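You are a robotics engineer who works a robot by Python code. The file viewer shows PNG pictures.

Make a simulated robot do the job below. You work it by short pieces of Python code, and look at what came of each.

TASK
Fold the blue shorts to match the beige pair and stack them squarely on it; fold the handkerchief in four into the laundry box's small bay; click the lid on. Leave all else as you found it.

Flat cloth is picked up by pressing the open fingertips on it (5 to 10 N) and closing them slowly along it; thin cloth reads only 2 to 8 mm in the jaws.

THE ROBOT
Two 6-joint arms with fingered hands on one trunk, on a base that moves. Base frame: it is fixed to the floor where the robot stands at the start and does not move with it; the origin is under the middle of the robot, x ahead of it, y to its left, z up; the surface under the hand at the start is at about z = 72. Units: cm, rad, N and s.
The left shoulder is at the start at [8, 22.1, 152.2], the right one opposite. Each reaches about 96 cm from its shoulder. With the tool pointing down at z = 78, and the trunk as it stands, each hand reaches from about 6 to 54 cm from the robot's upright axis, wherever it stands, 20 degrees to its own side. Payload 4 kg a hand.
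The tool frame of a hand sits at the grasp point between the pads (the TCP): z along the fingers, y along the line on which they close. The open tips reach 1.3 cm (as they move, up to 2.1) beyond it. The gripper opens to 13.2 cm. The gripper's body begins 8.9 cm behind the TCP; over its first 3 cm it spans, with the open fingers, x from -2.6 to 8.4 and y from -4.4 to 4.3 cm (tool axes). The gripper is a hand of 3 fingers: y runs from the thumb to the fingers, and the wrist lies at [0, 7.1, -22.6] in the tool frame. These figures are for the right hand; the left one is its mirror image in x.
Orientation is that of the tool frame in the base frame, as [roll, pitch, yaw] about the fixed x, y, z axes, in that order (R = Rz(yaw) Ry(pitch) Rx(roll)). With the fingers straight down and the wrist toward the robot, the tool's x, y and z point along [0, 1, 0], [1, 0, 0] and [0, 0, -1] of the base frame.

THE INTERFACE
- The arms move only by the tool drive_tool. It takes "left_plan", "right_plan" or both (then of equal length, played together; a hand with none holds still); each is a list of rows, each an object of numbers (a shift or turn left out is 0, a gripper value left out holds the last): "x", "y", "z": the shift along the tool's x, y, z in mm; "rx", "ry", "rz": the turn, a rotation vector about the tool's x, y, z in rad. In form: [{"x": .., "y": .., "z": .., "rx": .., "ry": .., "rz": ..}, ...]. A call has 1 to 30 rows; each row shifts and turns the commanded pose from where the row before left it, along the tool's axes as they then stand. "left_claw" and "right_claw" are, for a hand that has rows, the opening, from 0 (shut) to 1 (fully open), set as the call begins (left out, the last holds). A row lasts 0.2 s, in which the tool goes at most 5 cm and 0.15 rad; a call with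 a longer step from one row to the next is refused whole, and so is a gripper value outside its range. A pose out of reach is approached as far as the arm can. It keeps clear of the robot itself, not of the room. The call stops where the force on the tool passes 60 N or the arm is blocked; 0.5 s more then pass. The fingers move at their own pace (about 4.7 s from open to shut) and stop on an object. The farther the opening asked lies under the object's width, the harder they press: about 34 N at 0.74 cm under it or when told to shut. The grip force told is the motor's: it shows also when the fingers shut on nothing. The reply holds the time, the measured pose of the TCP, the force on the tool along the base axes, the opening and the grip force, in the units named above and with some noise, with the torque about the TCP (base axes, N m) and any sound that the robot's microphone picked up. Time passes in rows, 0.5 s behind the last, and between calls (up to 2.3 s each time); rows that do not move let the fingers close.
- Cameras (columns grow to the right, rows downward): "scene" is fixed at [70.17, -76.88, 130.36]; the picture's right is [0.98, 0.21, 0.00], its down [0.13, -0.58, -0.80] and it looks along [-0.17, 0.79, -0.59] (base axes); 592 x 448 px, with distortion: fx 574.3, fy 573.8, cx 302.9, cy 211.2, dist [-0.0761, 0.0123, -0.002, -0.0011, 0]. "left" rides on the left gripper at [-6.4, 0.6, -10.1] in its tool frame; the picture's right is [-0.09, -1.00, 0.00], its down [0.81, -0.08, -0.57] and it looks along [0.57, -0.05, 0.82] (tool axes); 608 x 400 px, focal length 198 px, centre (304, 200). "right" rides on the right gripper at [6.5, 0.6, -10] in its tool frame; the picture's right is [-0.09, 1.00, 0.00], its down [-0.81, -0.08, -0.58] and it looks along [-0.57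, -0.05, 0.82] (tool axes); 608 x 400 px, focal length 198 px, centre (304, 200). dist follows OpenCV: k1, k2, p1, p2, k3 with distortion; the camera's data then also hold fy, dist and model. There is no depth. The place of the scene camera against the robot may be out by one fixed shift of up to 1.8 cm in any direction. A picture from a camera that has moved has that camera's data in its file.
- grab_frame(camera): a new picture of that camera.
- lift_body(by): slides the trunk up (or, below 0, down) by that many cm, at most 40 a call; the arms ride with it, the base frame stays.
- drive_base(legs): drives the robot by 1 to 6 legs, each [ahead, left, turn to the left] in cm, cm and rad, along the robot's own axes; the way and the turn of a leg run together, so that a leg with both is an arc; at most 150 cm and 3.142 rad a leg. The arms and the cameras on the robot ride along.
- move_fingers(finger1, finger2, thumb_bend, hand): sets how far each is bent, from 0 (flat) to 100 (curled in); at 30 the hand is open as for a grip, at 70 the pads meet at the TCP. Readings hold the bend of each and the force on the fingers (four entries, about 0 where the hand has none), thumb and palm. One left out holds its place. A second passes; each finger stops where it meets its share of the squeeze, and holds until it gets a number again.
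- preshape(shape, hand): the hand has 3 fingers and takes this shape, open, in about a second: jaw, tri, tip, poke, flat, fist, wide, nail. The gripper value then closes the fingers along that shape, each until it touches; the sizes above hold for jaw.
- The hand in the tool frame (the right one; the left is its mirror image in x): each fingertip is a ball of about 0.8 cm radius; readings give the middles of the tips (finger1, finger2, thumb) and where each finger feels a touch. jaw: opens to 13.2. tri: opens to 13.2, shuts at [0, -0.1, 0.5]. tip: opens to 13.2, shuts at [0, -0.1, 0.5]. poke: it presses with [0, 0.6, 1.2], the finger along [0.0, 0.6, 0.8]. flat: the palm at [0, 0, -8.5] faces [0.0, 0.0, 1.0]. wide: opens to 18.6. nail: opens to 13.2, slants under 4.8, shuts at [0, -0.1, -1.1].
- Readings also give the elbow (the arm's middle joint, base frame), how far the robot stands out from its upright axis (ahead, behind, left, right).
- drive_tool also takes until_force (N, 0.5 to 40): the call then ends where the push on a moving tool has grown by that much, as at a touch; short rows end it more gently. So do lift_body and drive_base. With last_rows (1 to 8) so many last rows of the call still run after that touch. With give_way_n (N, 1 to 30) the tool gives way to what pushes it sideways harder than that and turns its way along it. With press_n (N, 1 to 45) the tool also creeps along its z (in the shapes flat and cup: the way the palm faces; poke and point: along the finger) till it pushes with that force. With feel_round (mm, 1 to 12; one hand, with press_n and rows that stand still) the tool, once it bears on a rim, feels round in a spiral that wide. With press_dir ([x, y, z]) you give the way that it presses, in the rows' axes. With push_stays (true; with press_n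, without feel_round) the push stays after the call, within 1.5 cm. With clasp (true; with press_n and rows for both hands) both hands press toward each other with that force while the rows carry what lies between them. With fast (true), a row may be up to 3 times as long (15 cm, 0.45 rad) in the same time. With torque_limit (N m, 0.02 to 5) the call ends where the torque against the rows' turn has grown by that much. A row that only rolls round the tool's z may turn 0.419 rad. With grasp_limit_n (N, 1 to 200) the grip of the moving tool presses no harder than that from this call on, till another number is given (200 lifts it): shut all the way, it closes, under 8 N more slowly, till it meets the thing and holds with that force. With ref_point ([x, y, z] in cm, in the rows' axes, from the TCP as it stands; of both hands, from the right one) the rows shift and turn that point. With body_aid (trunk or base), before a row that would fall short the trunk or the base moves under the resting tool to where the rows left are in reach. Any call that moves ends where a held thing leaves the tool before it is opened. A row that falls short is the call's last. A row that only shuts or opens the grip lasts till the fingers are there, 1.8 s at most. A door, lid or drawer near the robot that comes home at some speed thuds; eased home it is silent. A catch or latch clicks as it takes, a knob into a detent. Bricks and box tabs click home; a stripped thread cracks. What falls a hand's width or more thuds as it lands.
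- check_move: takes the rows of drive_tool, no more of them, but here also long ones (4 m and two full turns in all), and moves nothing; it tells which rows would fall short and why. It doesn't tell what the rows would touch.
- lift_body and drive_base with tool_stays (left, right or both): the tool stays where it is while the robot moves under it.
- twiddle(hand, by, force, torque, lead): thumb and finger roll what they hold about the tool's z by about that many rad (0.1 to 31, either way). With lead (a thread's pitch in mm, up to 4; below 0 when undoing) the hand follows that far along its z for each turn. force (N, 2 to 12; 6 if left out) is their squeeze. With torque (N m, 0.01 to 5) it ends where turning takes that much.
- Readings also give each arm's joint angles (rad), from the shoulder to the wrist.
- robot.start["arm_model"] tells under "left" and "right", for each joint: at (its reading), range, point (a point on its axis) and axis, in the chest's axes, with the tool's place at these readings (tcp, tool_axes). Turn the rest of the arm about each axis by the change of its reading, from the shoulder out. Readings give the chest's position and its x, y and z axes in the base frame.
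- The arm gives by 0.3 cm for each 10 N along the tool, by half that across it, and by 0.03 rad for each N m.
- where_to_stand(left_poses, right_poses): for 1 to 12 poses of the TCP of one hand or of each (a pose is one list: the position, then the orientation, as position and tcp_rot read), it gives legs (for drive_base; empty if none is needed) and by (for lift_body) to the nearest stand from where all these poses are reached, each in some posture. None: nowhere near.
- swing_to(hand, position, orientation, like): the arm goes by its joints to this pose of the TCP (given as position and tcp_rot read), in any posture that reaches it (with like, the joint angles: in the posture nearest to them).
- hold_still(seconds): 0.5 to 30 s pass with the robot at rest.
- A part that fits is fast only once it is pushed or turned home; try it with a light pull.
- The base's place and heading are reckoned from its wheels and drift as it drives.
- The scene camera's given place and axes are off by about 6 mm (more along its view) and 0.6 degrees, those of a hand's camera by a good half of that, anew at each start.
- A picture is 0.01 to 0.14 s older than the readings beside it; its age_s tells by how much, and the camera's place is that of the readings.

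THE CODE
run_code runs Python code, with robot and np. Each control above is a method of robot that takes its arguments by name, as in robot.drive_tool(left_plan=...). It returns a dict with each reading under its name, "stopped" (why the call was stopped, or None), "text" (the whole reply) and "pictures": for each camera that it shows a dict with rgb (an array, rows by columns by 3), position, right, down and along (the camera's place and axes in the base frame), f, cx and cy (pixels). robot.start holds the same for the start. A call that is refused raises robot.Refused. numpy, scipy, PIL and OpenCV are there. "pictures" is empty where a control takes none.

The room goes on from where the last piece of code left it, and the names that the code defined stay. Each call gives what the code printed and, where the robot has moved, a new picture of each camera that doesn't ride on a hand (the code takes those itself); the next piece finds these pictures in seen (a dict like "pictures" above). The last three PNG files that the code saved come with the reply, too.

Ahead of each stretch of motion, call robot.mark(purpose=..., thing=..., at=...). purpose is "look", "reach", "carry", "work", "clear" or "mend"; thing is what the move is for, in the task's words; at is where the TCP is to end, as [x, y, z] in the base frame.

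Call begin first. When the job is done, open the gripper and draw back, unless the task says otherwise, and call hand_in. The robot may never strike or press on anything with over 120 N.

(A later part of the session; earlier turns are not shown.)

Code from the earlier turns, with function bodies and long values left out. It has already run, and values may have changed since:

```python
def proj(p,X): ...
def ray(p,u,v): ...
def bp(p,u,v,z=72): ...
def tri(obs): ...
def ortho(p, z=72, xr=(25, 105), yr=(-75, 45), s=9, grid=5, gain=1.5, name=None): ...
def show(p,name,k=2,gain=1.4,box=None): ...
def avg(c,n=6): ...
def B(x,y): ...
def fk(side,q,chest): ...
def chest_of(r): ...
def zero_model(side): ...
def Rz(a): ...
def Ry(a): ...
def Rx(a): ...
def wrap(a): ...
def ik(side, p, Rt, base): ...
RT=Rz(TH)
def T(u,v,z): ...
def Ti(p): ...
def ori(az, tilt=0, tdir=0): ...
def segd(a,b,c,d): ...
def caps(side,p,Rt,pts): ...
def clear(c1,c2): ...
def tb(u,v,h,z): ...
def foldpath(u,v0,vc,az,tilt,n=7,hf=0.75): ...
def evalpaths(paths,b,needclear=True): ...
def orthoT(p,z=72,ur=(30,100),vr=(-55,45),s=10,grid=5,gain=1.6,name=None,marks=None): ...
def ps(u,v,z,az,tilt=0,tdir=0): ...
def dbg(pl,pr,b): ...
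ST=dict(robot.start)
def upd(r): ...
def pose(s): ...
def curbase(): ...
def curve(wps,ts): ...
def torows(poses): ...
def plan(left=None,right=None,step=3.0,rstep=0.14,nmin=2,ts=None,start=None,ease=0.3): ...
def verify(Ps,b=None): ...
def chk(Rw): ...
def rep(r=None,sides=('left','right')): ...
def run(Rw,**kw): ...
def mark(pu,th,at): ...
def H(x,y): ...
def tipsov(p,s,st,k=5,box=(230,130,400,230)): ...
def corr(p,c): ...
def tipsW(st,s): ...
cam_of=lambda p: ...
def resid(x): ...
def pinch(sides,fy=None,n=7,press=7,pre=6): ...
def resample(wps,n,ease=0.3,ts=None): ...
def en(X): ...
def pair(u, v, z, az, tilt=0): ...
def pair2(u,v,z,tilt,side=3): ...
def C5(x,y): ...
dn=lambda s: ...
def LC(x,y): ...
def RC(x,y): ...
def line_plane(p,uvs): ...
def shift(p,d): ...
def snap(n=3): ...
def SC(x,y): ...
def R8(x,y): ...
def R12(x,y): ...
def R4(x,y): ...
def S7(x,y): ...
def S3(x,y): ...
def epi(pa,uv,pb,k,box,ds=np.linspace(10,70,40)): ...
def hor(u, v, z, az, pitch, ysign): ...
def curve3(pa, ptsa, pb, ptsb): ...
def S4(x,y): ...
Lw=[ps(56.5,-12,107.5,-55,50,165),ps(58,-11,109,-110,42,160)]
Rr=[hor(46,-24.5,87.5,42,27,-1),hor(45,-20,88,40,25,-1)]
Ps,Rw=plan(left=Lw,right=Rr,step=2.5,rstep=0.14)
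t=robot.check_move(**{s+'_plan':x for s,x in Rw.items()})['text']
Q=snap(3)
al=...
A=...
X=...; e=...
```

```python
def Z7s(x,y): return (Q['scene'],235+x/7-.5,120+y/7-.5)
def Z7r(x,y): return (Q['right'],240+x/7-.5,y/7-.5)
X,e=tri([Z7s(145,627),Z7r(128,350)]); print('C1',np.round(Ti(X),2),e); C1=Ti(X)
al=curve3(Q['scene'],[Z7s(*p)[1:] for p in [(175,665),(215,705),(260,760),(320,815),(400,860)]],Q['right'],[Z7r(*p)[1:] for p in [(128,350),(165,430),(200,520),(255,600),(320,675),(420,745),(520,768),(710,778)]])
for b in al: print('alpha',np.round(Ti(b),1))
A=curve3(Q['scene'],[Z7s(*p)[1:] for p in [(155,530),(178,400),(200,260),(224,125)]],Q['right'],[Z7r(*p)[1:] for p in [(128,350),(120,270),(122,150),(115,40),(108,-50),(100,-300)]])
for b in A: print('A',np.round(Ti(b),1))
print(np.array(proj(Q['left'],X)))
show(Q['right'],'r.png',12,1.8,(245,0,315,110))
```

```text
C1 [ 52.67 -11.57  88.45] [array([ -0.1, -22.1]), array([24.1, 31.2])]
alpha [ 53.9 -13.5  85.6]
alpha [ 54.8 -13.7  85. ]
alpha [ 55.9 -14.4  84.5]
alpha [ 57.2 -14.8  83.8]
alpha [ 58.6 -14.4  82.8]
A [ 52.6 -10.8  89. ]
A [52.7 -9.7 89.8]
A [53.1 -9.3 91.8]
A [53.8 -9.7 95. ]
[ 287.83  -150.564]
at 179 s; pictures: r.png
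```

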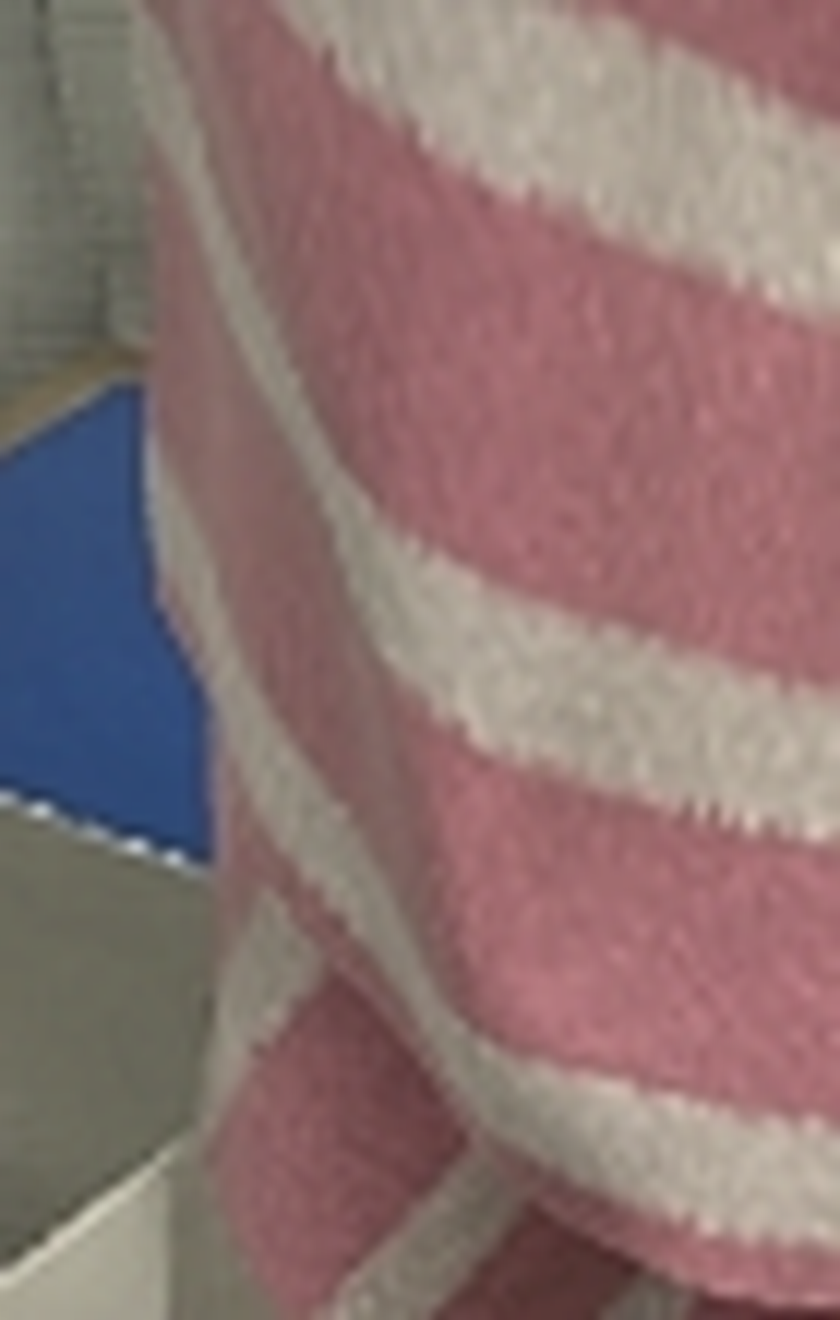

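```python
Lw=[ps(57.5,-11.5,108,-50,50,168),ps(57,-12,107,20,48,180)]
Rr=[hor(45,-20,88,30,25,-1),hor(45,-19.5,88,20,25,-1)]
dbg(Lw,Rr,curbase())
Ps,Rw=plan(left=Lw,right=Rr,step=2.5,rstep=0.14)
verify(Ps); t=robot.check_move(**{s+'_plan':x for s,x in Rw.items()})['text']; print(t)
if t.startswith('every row'):
    mark('mend','handkerchief corner',Lw[-1][0])
    r=run({s:x+[{}]*2 for s,x in Rw.items()}); rep(r)
    Q=snap(1)
    Q=snap(3)
    show(Q['scene'],'s.png',3,1.2,(100,30,440,370))
    show(Q['left'],'l.png',2)
    show(Q['right'],'r.png',2)
```

```text
0 l [-0.72  0.23  1.79 -0.53 -1.94 -0.17] m0.07 E[ 19.   9. 115.] r [ 0.39 -0.28  1.47  1.22 -1.55 -0.1 ] m0.46 E[  3. -24. 114.] cl 13.2
1 l [-0.64  0.21  1.83  0.07 -1.77  0.94] m0.24 E[ 19.  10. 115.] r [ 0.29 -0.37  1.54  1.32 -1.3  -0.05] m0.70 E[ -0. -24. 114.] cl 14.4
rows 18 margin {'left': (0.05, 11, [-0.69, 0.24, 0.0, 1.79, -0.33, -1.96, 0.18]), 'right': (0.28, 0, [0.42, -0.19, 0.0, 1.4, 1.15, -1.73, -0.16])} clear 13.2
every row is in reach
left fingertips at the last pose, as now bent (base frame): [[56.4, -18.5, 107.2], [55.4, -16.4, 106.4], [55.7, -17.4, 107.1]]
right fingertips at the last pose, as now bent (base frame): [[44.6, -26.9, 88.9], [43.7, -27.2, 86.7], [42.3, -20.3, 87.8]]
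t 183.2 stopped: None []
left [ 56.88 -11.94 106.95] w 0.0 g 33.5 F [-0.9, -0.1, -0.9] tips [[58.0, -12.8, 107.2], [56.6, -10.9, 106.3], [57.2, -11.8, 107.1]] q [-0.641, 0.204, 0.0, 1.841, 0.075, -1.778, 0.939]
right [ 44.95 -19.48  88.  ] w 5.33 g 0.1 F [3.0, 3.2, -0.5] tips [[47.0, -22.4, 88.9], [46.1, -22.7, 86.6], [44.0, -16.0, 87.9]] q [0.305, -0.368, 0.0, 1.539, 1.314, -1.325, -0.047]
base [  1.9  -4.5 150.8] -1.4
at 183 s; pictures: scene, s.png, l.png, r.png
```

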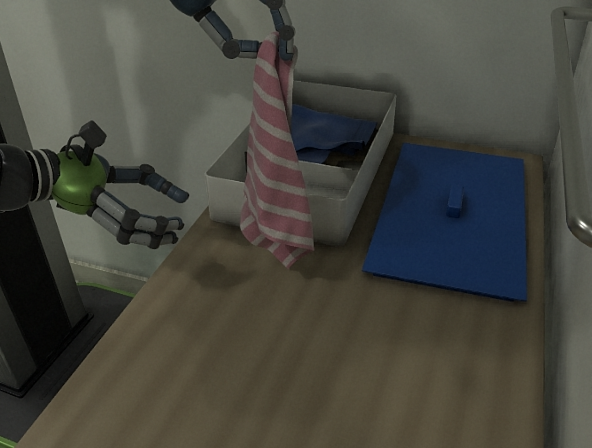

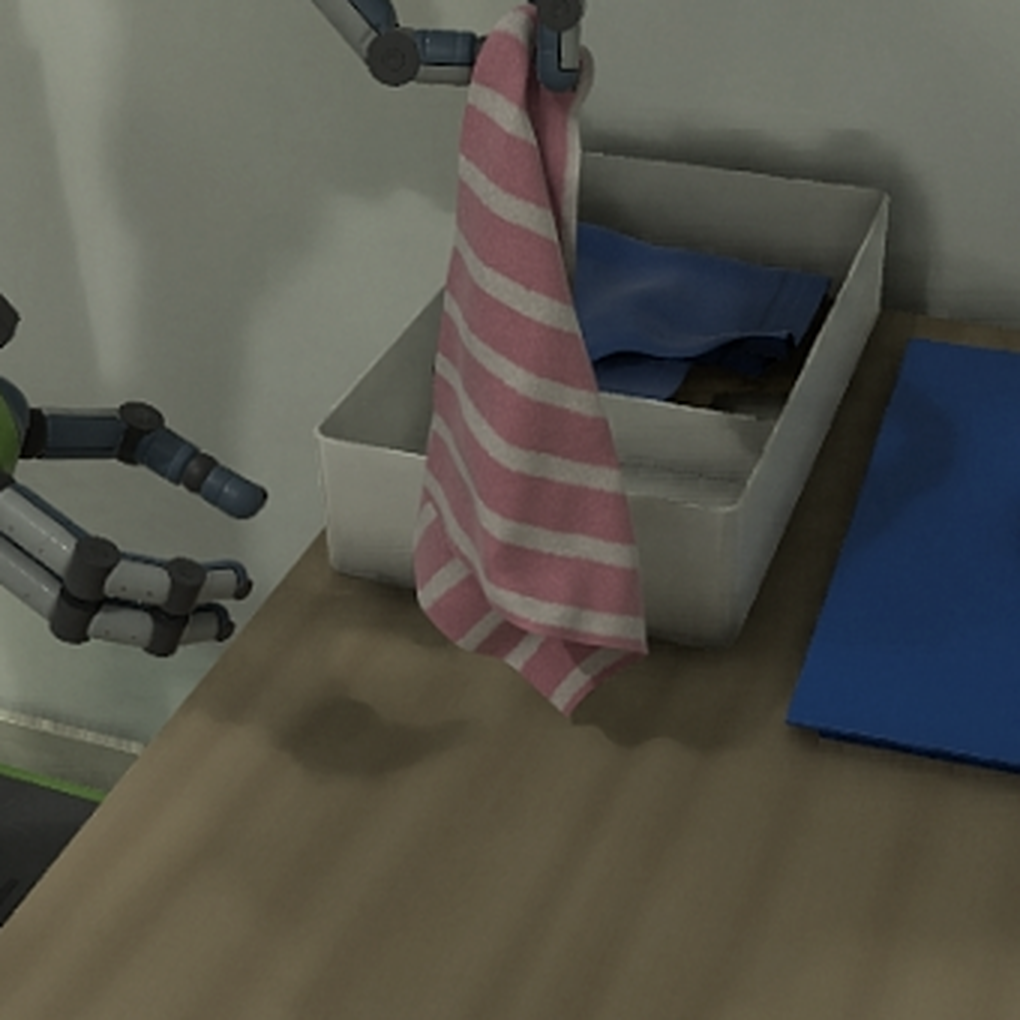

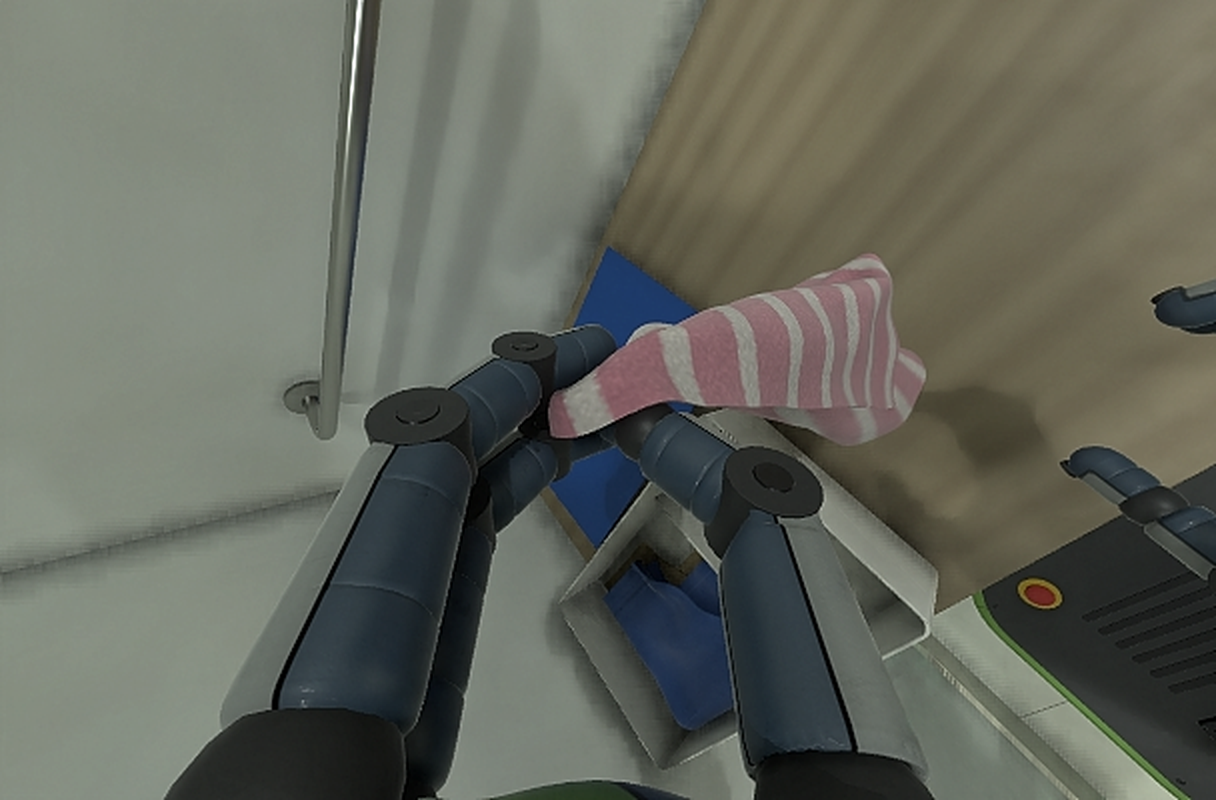

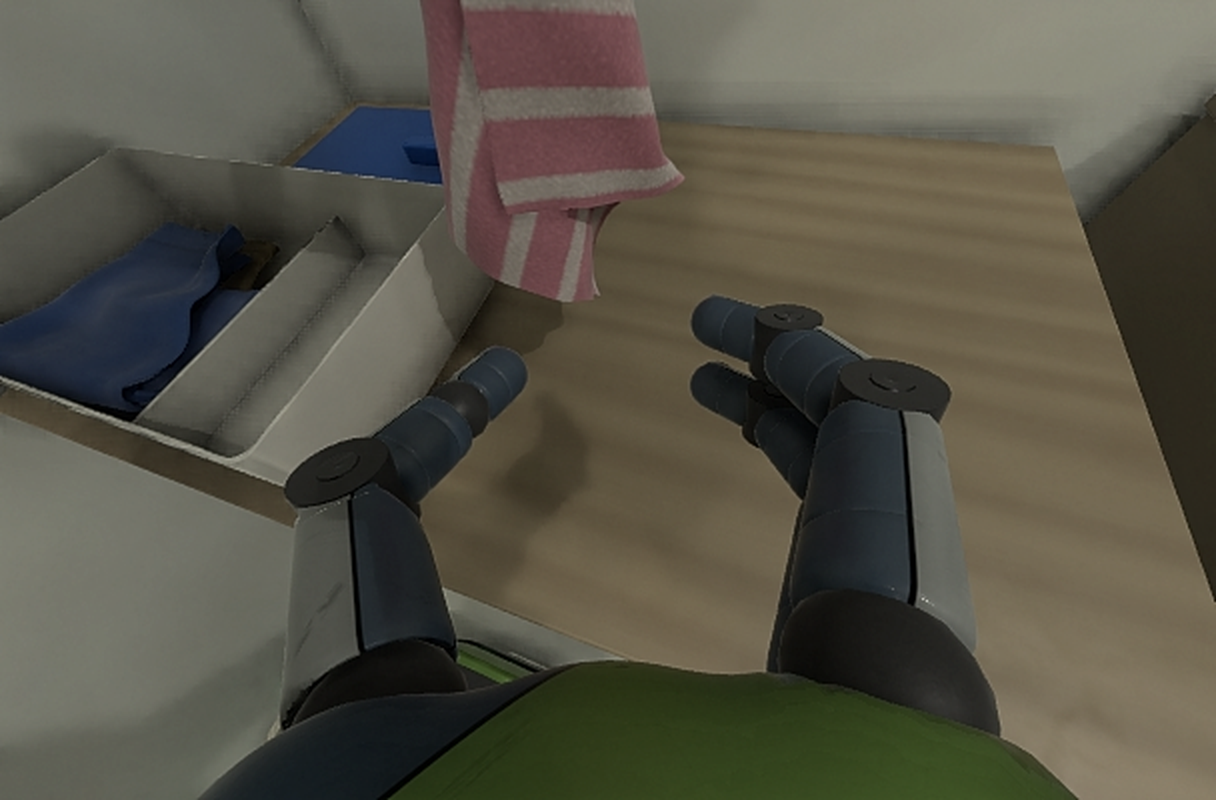

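```python
X,e=tri([(Q['left'],*H(892,408)),(Q['right'],*H(504,212))]); print('C1',np.round(Ti(X),2),e); C1=Ti(X)
sp=np.array(proj(Q['scene'],X)); print('scene S4',(sp+.5-[100,30])*3)
al=curve3(Q['right'],[H(*p) for p in [(540,210),(580,208),(620,201),(660,192),(684,180)]],Q['scene'],[S4(*p)[1:] for p in [(425,490),(450,540),(480,590),(505,615),(540,632),(590,645),(647,652)]])
for b in al: print('alpha',np.round(Ti(b),1))
A=curve3(Q['right'],[H(*p) for p in [(494,170),(484,118),(473,60),(462,3)]],Q['left'],[H(*p) for p in [(892,408),(850,407),(800,407),(750,406),(700,405)]])
for b in A: print('A',np.round(Ti(b),1))
# inner layer lower edge (B)
B=curve3(Q['right'],[H(*p) for p in [(458,248),(480,270),(510,286),(540,295),(565,301),(598,294)]],Q['scene'],[S4(*p)[1:] for p in [(414,570),(420,603),(440,630),(465,650),(495,657),(520,672),(568,716)]])
for b in B: print('B',np.round(Ti(b),1))
show(Q['right'],'r.png',6,1.6,(200,0,360,165))
show(Q['left'],'l.png',7,1.3,(340,110,480,240))
show(Q['scene'],'s.png',8,1.6,(225,140,330,280))
```

```text
C1 [ 51.28 -12.87  88.24] [array([-0.1,  0.6]), array([ 0.9, -0. ])]
scene S4 [426.164 486.966]
alpha [ 52.2 -14.   87.9]
alpha [ 53.5 -15.2  87.2]
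alpha [ 54.9 -16.7  86.8]
alpha [ 56.7 -18.1  86.3]
alpha [ 57. -19.  87.]
A [ 52.7 -11.9  89.1]
A [ 52.8 -12.2  91.1]
A [ 52.8 -12.6  92.8]
A [ 52.8 -12.8  94.2]
B [ 50.4 -11.4  85. ]
B [ 50.4 -11.7  84.3]
B [ 50.5 -12.5  84. ]
B [ 50.7 -13.6  84.1]
B [ 51.3 -14.6  83.3]
B [ 53.7 -15.4  81.7]
at 183 s; pictures: r.png, l.png, s.png
```

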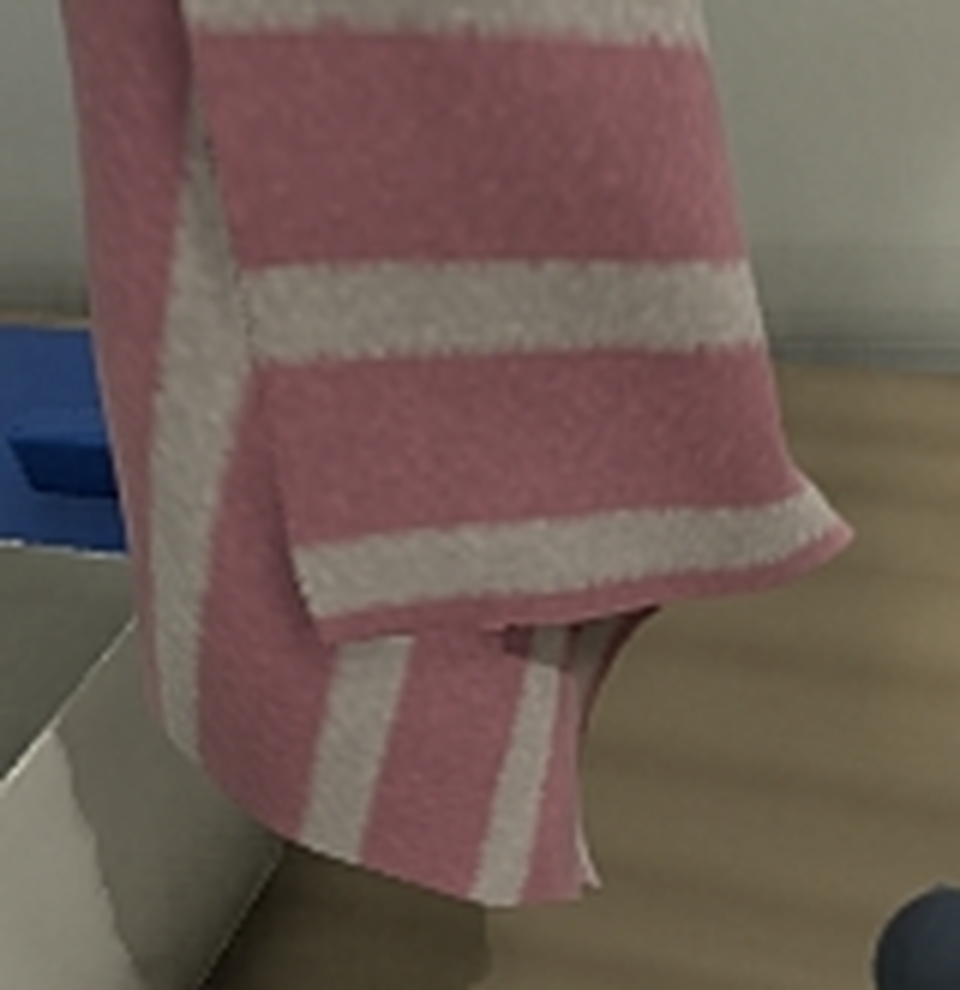

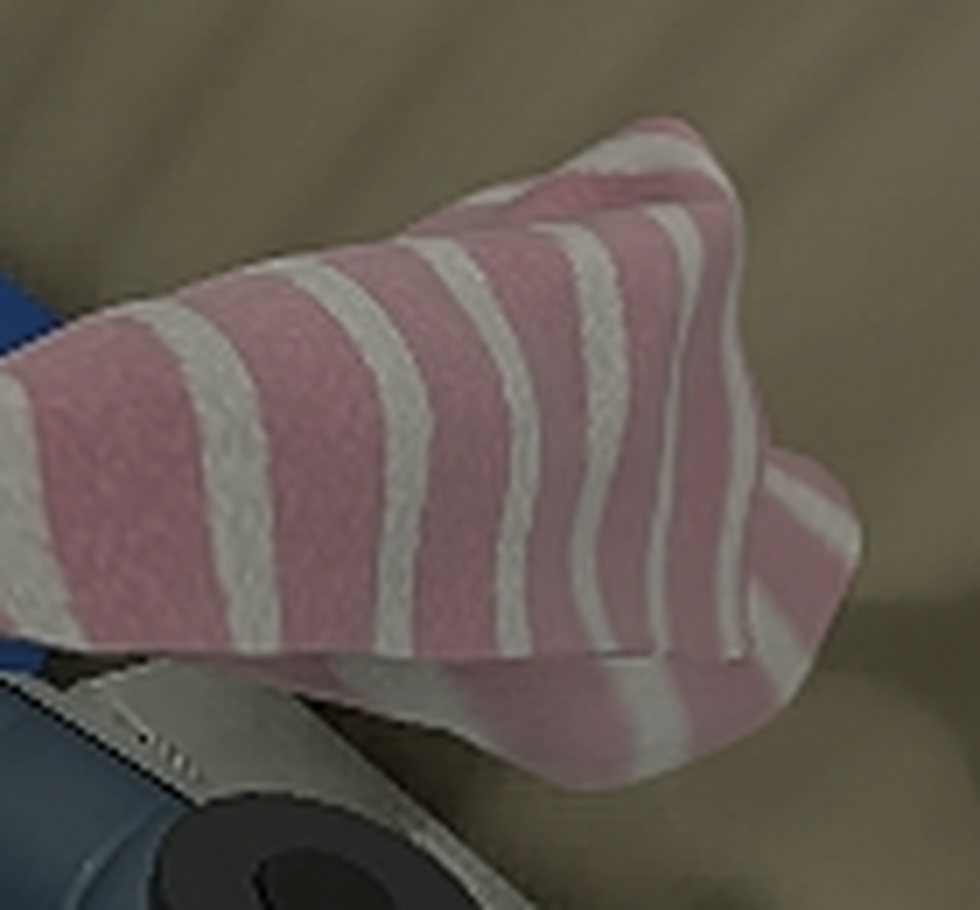

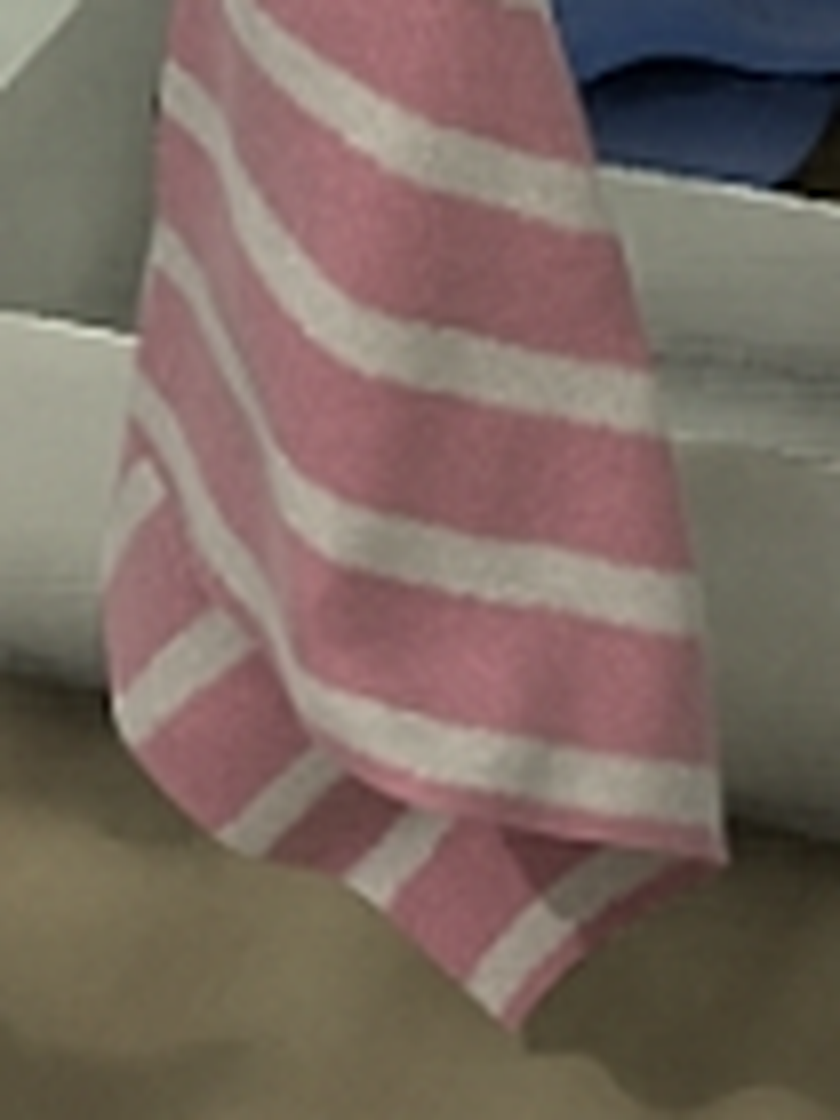

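```python
Qk=Q
def zr(x,y): return (Q['right'],200+x/6-.5,y/6-.5)
def zl(x,y): return (Q['left'],340+x/7-.5,110+y/7-.5)
def zs(x,y): return (Q['scene'],225+x/8-.5,140+y/8-.5)
for n,o in [('B1',[zr(180,738),zl(660,778)]),('B2',[zr(332,850),zl(785,695)]),('B3',[zr(497,905),zl(850,545)]),
            ('B2s',[zr(332,850),zs(103,590)]),('B3s',[zr(497,905),zs(122,730)]),('B3ls',[zl(850,545),zs(122,730)]),('C4',[zr(598,888),zs(515,1030)]),('fold',[zs(727,862),zl(665,118)]),('fold2',[zs(727,862),zr(855,535)])]:
    X,e=tri(o); print(n,np.round(Ti(X),1),e)
# stripes of the inner layer, matched between cameras
for n,a,b in [('st2',[zr(*p)[1:] for p in [(335,840),(350,770),(365,700),(375,650)]],(Q['left'],[zl(*p)[1:] for p in [(785,695),(775,650),(755,600),(740,560),(720,520)]])),
              ('st3',[zr(*p)[1:] for p in [(497,900),(515,810),(535,720),(548,650)]],(Q['scene'],[zs(*p)[1:] for p in [(122,730),(180,675),(235,625),(290,560)]])),
              ('st1',[zr(*p)[1:] for p in [(180,735),(175,600),(185,450),(205,300)]],(Q['left'],[zl(*p)[1:] for p in [(660,778),(662,720),(645,670),(600,620)]]))]:
    print(n,[np.round(Ti(x),1).tolist() for x in curve3(Q['right'],a,*b)])
al=curve3(Q['scene'],[zs(*p)[1:] for p in [(135,425),(170,520),(220,605),(260,660),(305,735),(390,795),(500,825),(620,848)]],Q['left'],[zl(*p)[1:] for p in [(750,658),(752,560),(768,450),(742,350),(745,230),(720,160),(680,120)]])
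print('alpha',[np.round(Ti(x),1).tolist() for x in al])
```

```text
B1 [ 50.8 -10.1  86.4] [array([ 0.5, -0. ]), array([-0. ,  0.3])]
B2 [ 50.4 -12.3  84.9] [array([-0.6,  0.1]), array([ 0.1, -0.4])]
B3 [ 51.4 -14.6  83.2] [array([ 0.8, -0.1]), array([-0.2,  0.7])]
B2s [ 50.4 -12.5  84.7] [array([2.2, 2.4]), array([ 0.9, -2. ])]
B3s [ 51.4 -14.6  83.1] [array([0.3, 0.4]), array([ 0.2, -0.3])]
B3ls [ 51.5 -14.7  83.2] [array([0.1, 0. ]), array([0.1, 0. ])]
C4 [ 57.7 -13.4  77.1] [array([-0.4, -0.5]), array([-0.4,  0.6])]
fold [ 60.7 -18.2  84.8] [array([-17.9,   4.4]), array([-19.4,  -0.9])]
fold2 [ 62.3 -17.7  84.4] [array([-3.9,  7. ]), array([-4.5, -7.4])]
st2 [[50.6, -12.4, 85.0], [50.9, -12.9, 86.2], [51.3, -13.3, 87.2], [51.5, -13.6, 87.9]]
st3 [[51.5, -14.5, 83.2], [52.4, -14.7, 84.4], [53.3, -14.9, 85.6], [53.9, -15.1, 86.4]]
st1 [[50.8, -10.1, 86.5], [51.0, -10.9, 88.7], [51.4, -11.8, 90.6], [51.8, -12.5, 92.1]]
alpha [[51.4, -13.3, 88.4], [52.5, -14.5, 87.6], [54.1, -16.3, 87.5], [55.2, -17.5, 87.6], [56.3, -18.5, 87.2], [57.9, -19.1, 86.9], [58.8, -18.8, 86.0], [59.7, -18.5, 85.3]]
at 183 s; pictures: none, as the robot has not moved
```

```python
al=curve3(Q['right'],[zr(*p)[1:] for p in [(420,636),(520,625),(640,605),(760,592),(820,572),(850,540)]],Q['left'],[zl(*p)[1:] for p in [(750,658),(752,560),(768,450),(742,350),(745,230),(720,160),(680,120)]])
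print('alpha',[np.round(Ti(x),1).tolist() for x in al])
def rpo(az,up,roll):
    a,p,r=np.radians([az,up,roll])
    z=np.array([np.cos(a)*np.cos(p),np.sin(a)*np.cos(p),np.sin(p)]); rt=np.array([np.sin(a),-np.cos(a),0]); upv=np.cross(rt,z)
    y=np.cos(r)*rt+np.sin(r)*upv; x=np.cross(y,z)
    return np.c_[x,y,z]   # table frame
def byth(tip,Rt,w):
    th=np.array([0,-(w/2+0.85),0.4]); return (T(*(np.array(tip)-Rt@th)),RT@Rt)
for az,up,roll in [(20,15,50),(20,5,55),(25,0,60),(30,10,50),(15,0,70)]:
    Rt=rpo(az,up,roll); link=Rt@np.array([0,.65,.76])
    n=np.array([-.7,-.65,.29]); d=np.array([.68,-.73,0]); Av=np.cross(n,d); Av*=np.sign(Av[2])
    print(az,up,roll,'link d,A,n',np.round([link@d,link@Av,link@n],2),'y.n',round(Rt[:,1]@n,2))
    dbg([pose('left')]*3,[byth(t,Rt,3.5) for t in [(52.5,-18,83),(56.5,-17,88.5),(50.5,-16,90)]],curbase())
print(ST['right_fingertips'])
# thumb knuckles from the scene and left pictures
for nme,s_,l_ in [('k2',S4(200,470),H(1150,502)),('tip',S4(248,498),H(1090,466))]:
    X,e=tri([s_,(Q['left'],*l_)]); pR,RR_=pose('right'); print(nme,np.round(RR_.T@(X-pR),1),e)
```

```text
alpha [[52.1, -14.0, 87.8], [53.0, -15.2, 87.6], [54.4, -16.5, 87.1], [55.8, -18.0, 86.5], [56.8, -18.8, 86.3], [57.6, -19.1, 86.4]]
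20 15 50 link d,A,n [ 0.62  0.76 -0.18] y.n 0.63
0 l [-0.64  0.21  1.83  0.08 -1.77  0.94] m0.23 E[ 19.  10. 115.] r [ 0.2   0.04  0.62  1.84 -1.01 -1.77] m0.26 E[ 14. -28. 113.] cl 19.0
1 l [-0.64  0.21  1.83  0.08 -1.77  0.94] m0.23 E[ 19.  10. 115.] r [ 0.13 -0.05  0.98  1.71 -0.91 -1.47] m0.62 E[ 11. -27. 113.] cl 13.0
2 l [-0.64  0.21  1.83  0.08 -1.77  0.94] m0.23 E[ 19.  10. 115.] r [ 0.13 -0.24  1.22  1.68 -0.9  -1.41] m0.85 E[  4. -26. 113.] cl 12.5
20 5 55 link d,A,n [ 0.62  0.72 -0.31] y.n 0.51
0 l [-0.64  0.21  1.83  0.08 -1.77  0.94] m0.23 E[ 19.  10. 115.] r [ 0.17 -0.13  1.02  1.51 -0.82 -1.37] m0.66 E[  8. -27. 113.] cl 18.4
1 l [-0.64  0.21  1.83  0.08 -1.77  0.94] m0.23 E[ 19.  10. 115.] r [ 0.1  -0.14  1.25  1.34 -0.8  -1.08] m0.88 E[  8. -27. 113.] cl 12.5
2 l [-0.64  0.21  1.83  0.08 -1.77  0.94] m0.23 E[ 19.  10. 115.] r [ 0.09 -0.32  1.44  1.32 -0.79 -1.04] m0.84 E[  1. -26. 114.] cl 12.0
25 0 60 link d,A,n [ 0.54  0.72 -0.43] y.n 0.4
0 l [-0.64  0.21  1.83  0.08 -1.77  0.94] m0.23 E[ 19.  10. 115.] r [ 0.19 -0.14  1.14  1.25 -0.86 -1.22] m0.77 E[  8. -27. 113.] cl 18.1
1 l [-0.64  0.21  1.83  0.08 -1.77  0.94] m0.23 E[ 19.  10. 115.] r [ 0.12 -0.14  1.33  1.11 -0.88 -0.95] m0.96 E[  8. -27. 113.] cl 12.2
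2 l [-0.64  0.21  1.83  0.08 -1.77  0.94] m0.23 E[ 19.  10. 115.] r [ 0.12 -0.31  1.52  1.09 -0.89 -0.93] m0.84 E[  1. -26. 114.] cl 11.6
30 10 50 link d,A,n [ 0.55  0.75 -0.35] y.n 0.48
0 l [-0.64  0.21  1.83  0.08 -1.77  0.94] m0.23 E[ 19.  10. 115.] r [ 0.29  0.06  0.7   1.5  -1.13 -1.57] m0.34 E[ 15. -29. 114.] cl 18.8
1 l [-0.64  0.21  1.83  0.08 -1.77  0.94] m0.23 E[ 19.  10. 115.] r [ 0.22  0.    1.    1.43 -1.1  -1.3 ] m0.64 E[ 13. -28. 113.] cl 12.9
2 l [-0.64  0.21  1.83  0.08 -1.77  0.94] m0.23 E[ 19.  10. 115.] r [ 0.24 -0.19  1.25  1.39 -1.12 -1.24] m0.88 E[  6. -26. 113.] cl 12.3
15 0 70 link d,A,n [ 0.55  0.75 -0.37] y.n 0.43
0 l [-0.64  0.21  1.83  0.08 -1.77  0.94] m0.23 E[ 19.  10. 115.] r [-0.01 -0.23  1.24  1.22 -0.46 -1.1 ] m0.88 E[  4. -27. 113.] cl 17.8
1 l [-0.64  0.21  1.83  0.08 -1.77  0.94] m0.23 E[ 19.  10. 115.] r [-0.05 -0.22  1.42  0.9  -0.53 -0.71] m0.93 E[  5. -27. 113.] cl 11.8
2 l [-0.64  0.21  1.83  0.08 -1.77  0.94] m0.23 E[ 19.  10. 115.] r [-0.11 -0.39  1.6   0.84 -0.49 -0.62] m0.77 E[ -1. -28. 115.] cl 11.4
[[1.25, 3.45, 0.46], [-1.29, 3.48, 0.59], [0.01, -3.62, 0.4]]
k2 [ 0.5 -4.3 -1.7] [array([0.7, 0.1]), array([1.6, 0.5])]
tip [ 0.2 -3.8  0.5] [array([-0.3, -0. ]), array([-0.7, -0.2])]
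at 183 s; pictures: none, as the robot has not moved
```

```python
Rt=rpo(15,20,48)
W=[byth((49.5,-18,84.3),rpo(18,2,28),3.5),byth((53.3,-17.8,83.6),Rt,3.5),byth((56.3,-16.9,85.0),Rt,3.5)]
dbg([pose('left')]*5,W+[byth((57.3,-16.7,88.3),Rt,3.5),byth((50.5,-16,90),Rt,3.5)],curbase())
Ps,Rw=plan(right=W,step=2.0,rstep=0.14)
verify(Ps); t=robot.check_move(**{s+'_plan':x for s,x in Rw.items()})['text']; print(t)
for p in Ps['right']: print(np.round(Ti(p[0]+p[1]@[0,-2.6,.4]),1),np.round(Ti(p[0]+p[1]@[1.2,2.6,.4]),1),np.round(Ti(p[0]+p[1]@[0,7.1,-22.6]),1))
```

```text
0 l [-0.64  0.21  1.83  0.08 -1.77  0.94] m0.23 E[ 19.  10. 115.] r [ 0.27 -0.14  1.    1.56 -1.14 -1.07] m0.64 E[  8. -26. 113.] cl 18.9
1 l [-0.64  0.21  1.83  0.08 -1.77  0.94] m0.23 E[ 19.  10. 115.] r [ 0.13  0.18  0.29  2.14 -1.1  -2.04] m-0.07 E[ 20. -28. 115.] cl 18.5
2 l [-0.64  0.21  1.83  0.08 -1.77  0.94] m0.23 E[ 19.  10. 115.] r [ 0.07  0.16  0.42  2.14 -1.01 -1.95] m0.06 E[ 19. -28. 114.] cl 16.5
3 l [-0.64  0.21  1.83  0.08 -1.77  0.94] m0.23 E[ 19.  10. 115.] r [ 0.06  0.02  0.8   2.01 -0.9  -1.71] m0.44 E[ 13. -27. 113.] cl 13.3
4 l [-0.64  0.21  1.83  0.08 -1.77  0.94] m0.23 E[ 19.  10. 115.] r [ 0.06 -0.22  1.11  1.96 -0.86 -1.63] m0.74 E[  5. -26. 113.] cl 12.8
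rows 11 margin {'right': (-9, 9)} clear 14.4
every row is in reach
right fingertips at the last pose, as now bent (base frame): [[53.2, -25.8, 90.0], [54.0, -27.5, 88.6], [54.6, -21.7, 84.3]]
[ 44.4 -16.9  87.8] [ 46.7 -21.6  88.9] [ 28.3 -33.3  97.6]
[ 45.1 -17.2  87.2] [ 47.3 -21.8  88.6] [ 28.3 -33.3  96.2]
[ 46.  -17.4  86.4] [ 48.1 -22.   88.3] [ 28.5 -33.3  94.5]
[ 47.  -17.7  85.6] [ 48.9 -22.1  88. ] [ 28.8 -33.3  92.7]
[ 48.  -17.9  85. ] [ 49.6 -22.1  87.8] [ 29.2 -33.3  90.7]
[ 49.1 -18.   84.4] [ 50.4 -22.   87.8] [ 29.9 -33.3  88.7]
[ 50.2 -18.   84.1] [ 51.  -21.7  87.9] [ 30.2 -32.7  87. ]
[ 51.3 -17.9  83.8] [ 51.4 -21.4  87.9] [ 30.5 -31.7  85.4]
[ 52.4 -17.9  83.7] [ 51.9 -21.   88. ] [ 31.1 -30.9  83.7]
[ 53.6 -17.7  83.6] [ 52.7 -20.6  88. ] [ 32.  -30.2  82.5]
[ 54.9 -17.3  84.2] [ 54.  -20.3  88.6] [ 33.3 -29.8  83.1]
[ 56.3 -16.9  85. ] [ 55.4 -19.8  89.4] [ 34.7 -29.4  83.9]
at 186 s; pictures: scene
```

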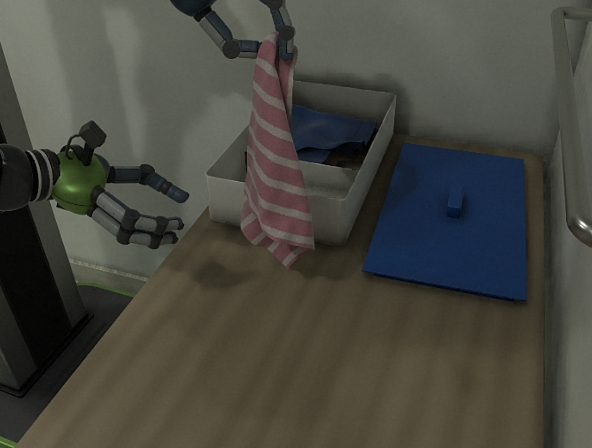

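```python
Rt=rpo(12,14,52)
W=[byth((49.5,-18,84.8),rpo(16,-2,30),3.5),byth((53.3,-17.8,84.2),rpo(13,11,48),3.5),byth((56.3,-16.9,85.0),Rt,3.5)]
Ps,Rw=plan(right=W,step=1.8,rstep=0.13)
verify(Ps); t=robot.check_move(**{s+'_plan':x for s,x in Rw.items()})['text']; print(t)
def okp(Ps,mmin=0.03,cmin=1.5):
    b=curbase(); n=len(next(iter(Ps.values())))
    for i in range(n):
        cs=[]
        for s in ('left','right'):
            p=Ps[s][i] if s in Ps else pose(s); so=ik(s,*p,b)
            if not so or (s in Ps and so[0][1]<mmin): return False
            cs.append(caps(s,*p,so[0][2]))
        if clear(*cs)<cmin: return False
    return True
def look(box=(180,90,360,300),k=5):
    global Q
    Q=snap(3)
    show(Q['scene'],'s.png',k,1.4,box); show(Q['left'],'l.png',2,1.3); show(Q['right'],'r.png',2,1.5)
if t.startswith('every row') and okp(Ps):
    mark('reach','handkerchief corner',W[-1][0])
    r=run(Rw,right_claw=0.27); rep(r)
    look()
```

```text
rows 11 margin {'right': (0.47, 11, [0.01, -0.03, 0.0, 0.84, 2.03, -0.72, -1.71])} clear 14.4
every row is in reach
right fingertips at the last pose, as now bent (base frame): [[53.5, -25.3, 90.4], [54.0, -27.2, 89.0], [54.6, -21.8, 84.3]]
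t 188.2 stopped: None []
left [ 56.92 -11.93 106.94] w 0.0 g 33.6 F [-0.7, -0.5, -1.0] tips [[58.0, -12.8, 107.2], [56.6, -10.9, 106.3], [57.2, -11.8, 107.1]] q [-0.642, 0.204, 0.0, 1.843, 0.073, -1.778, 0.939]
right [ 55.87 -18.65  86.9 ] w 3.48 g 0.1 F [4.4, 3.3, 1.4] tips [[55.7, -19.3, 89.8], [56.6, -21.1, 88.3], [56.4, -16.8, 84.9]] q [0.01, -0.035, 0.0, 0.846, 2.037, -0.721, -1.723]
base [  2.   -4.5 150.8] -1.4
at 188 s; pictures: scene, s.png, l.png, r.png
```

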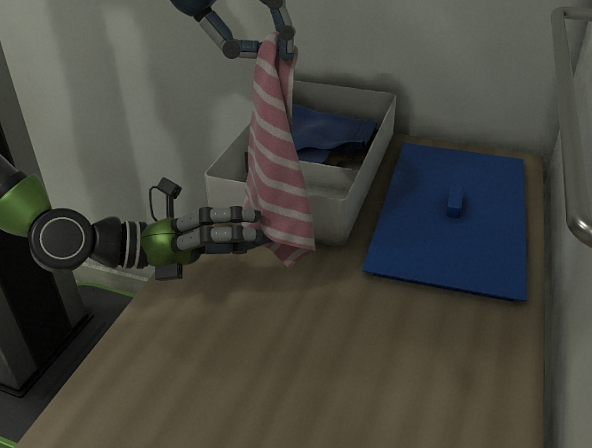

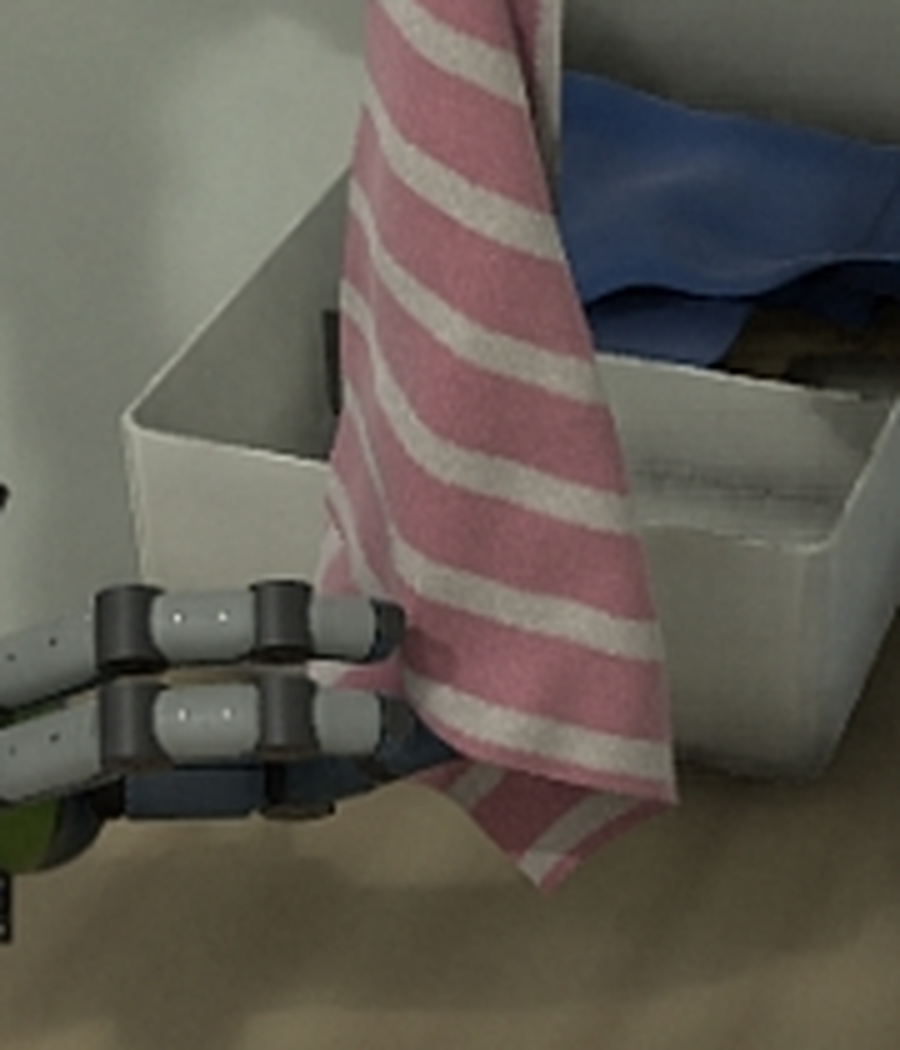

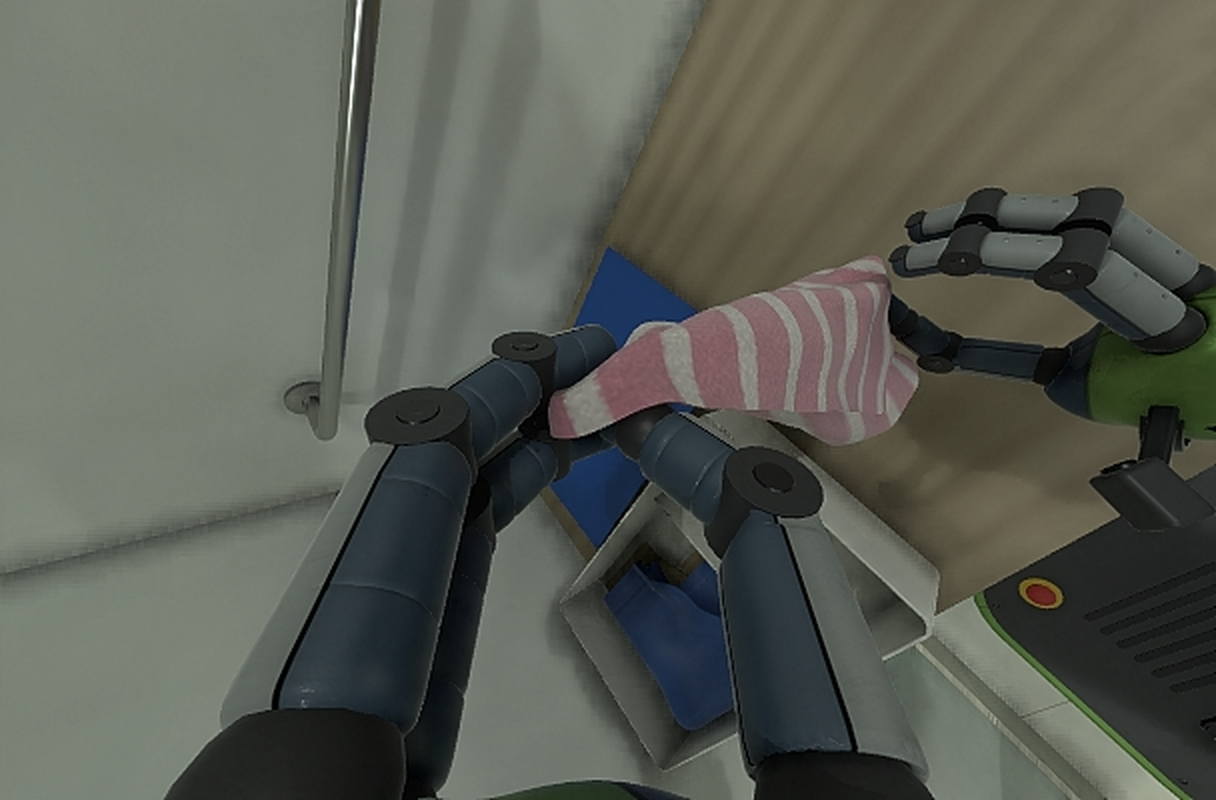

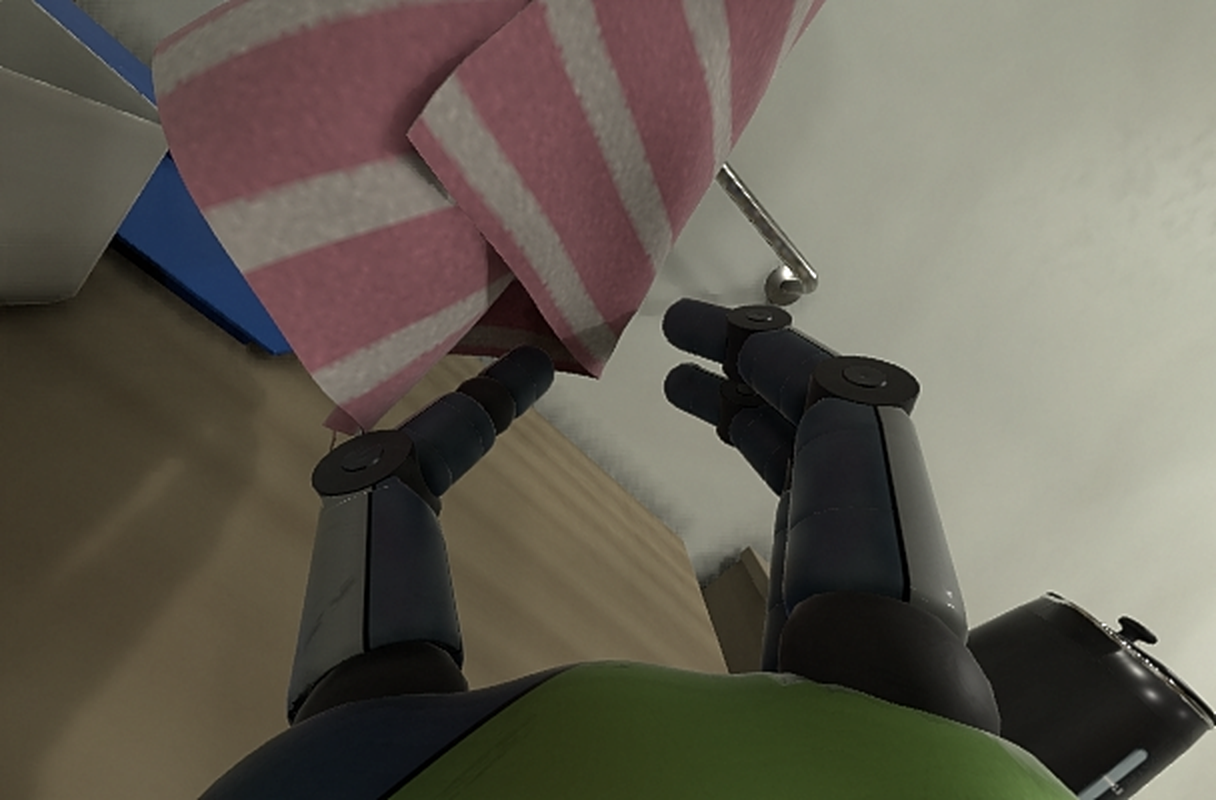

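```python
W=[byth((56.8,-16.6,87.4),Rt,3.5),byth((56.3,-16.9,89.0),rpo(10,15,48),3.5),byth((53.5,-17.0,90.0),rpo(5,16,38),3.5)]
Ps,Rw=plan(right=W,step=1.0,rstep=0.1)
verify(Ps)
if okp(Ps):
    mark('reach','handkerchief corner',W[-1][0])
    r=run(Rw); rep(r,['right'])
    look()
```

```text
rows 9 margin {'right': (0.47, 0, [0.01, -0.03, 0.0, 0.83, 2.04, -0.72, -1.73])} clear 12.3
t 190.6 stopped: None []
right [ 52.83 -19.22  91.39] w 3.48 g 0.1 F [5.9, 3.5, 2.5] tips [[52.7, -20.5, 94.0], [53.4, -22.0, 92.2], [53.5, -17.0, 89.9]] q [-0.023, -0.199, 0.0, 1.119, 2.11, -0.74, -1.504]
base [  2.   -4.6 150.8] -1.4
at 191 s; pictures: scene, s.png, l.png, r.png
```

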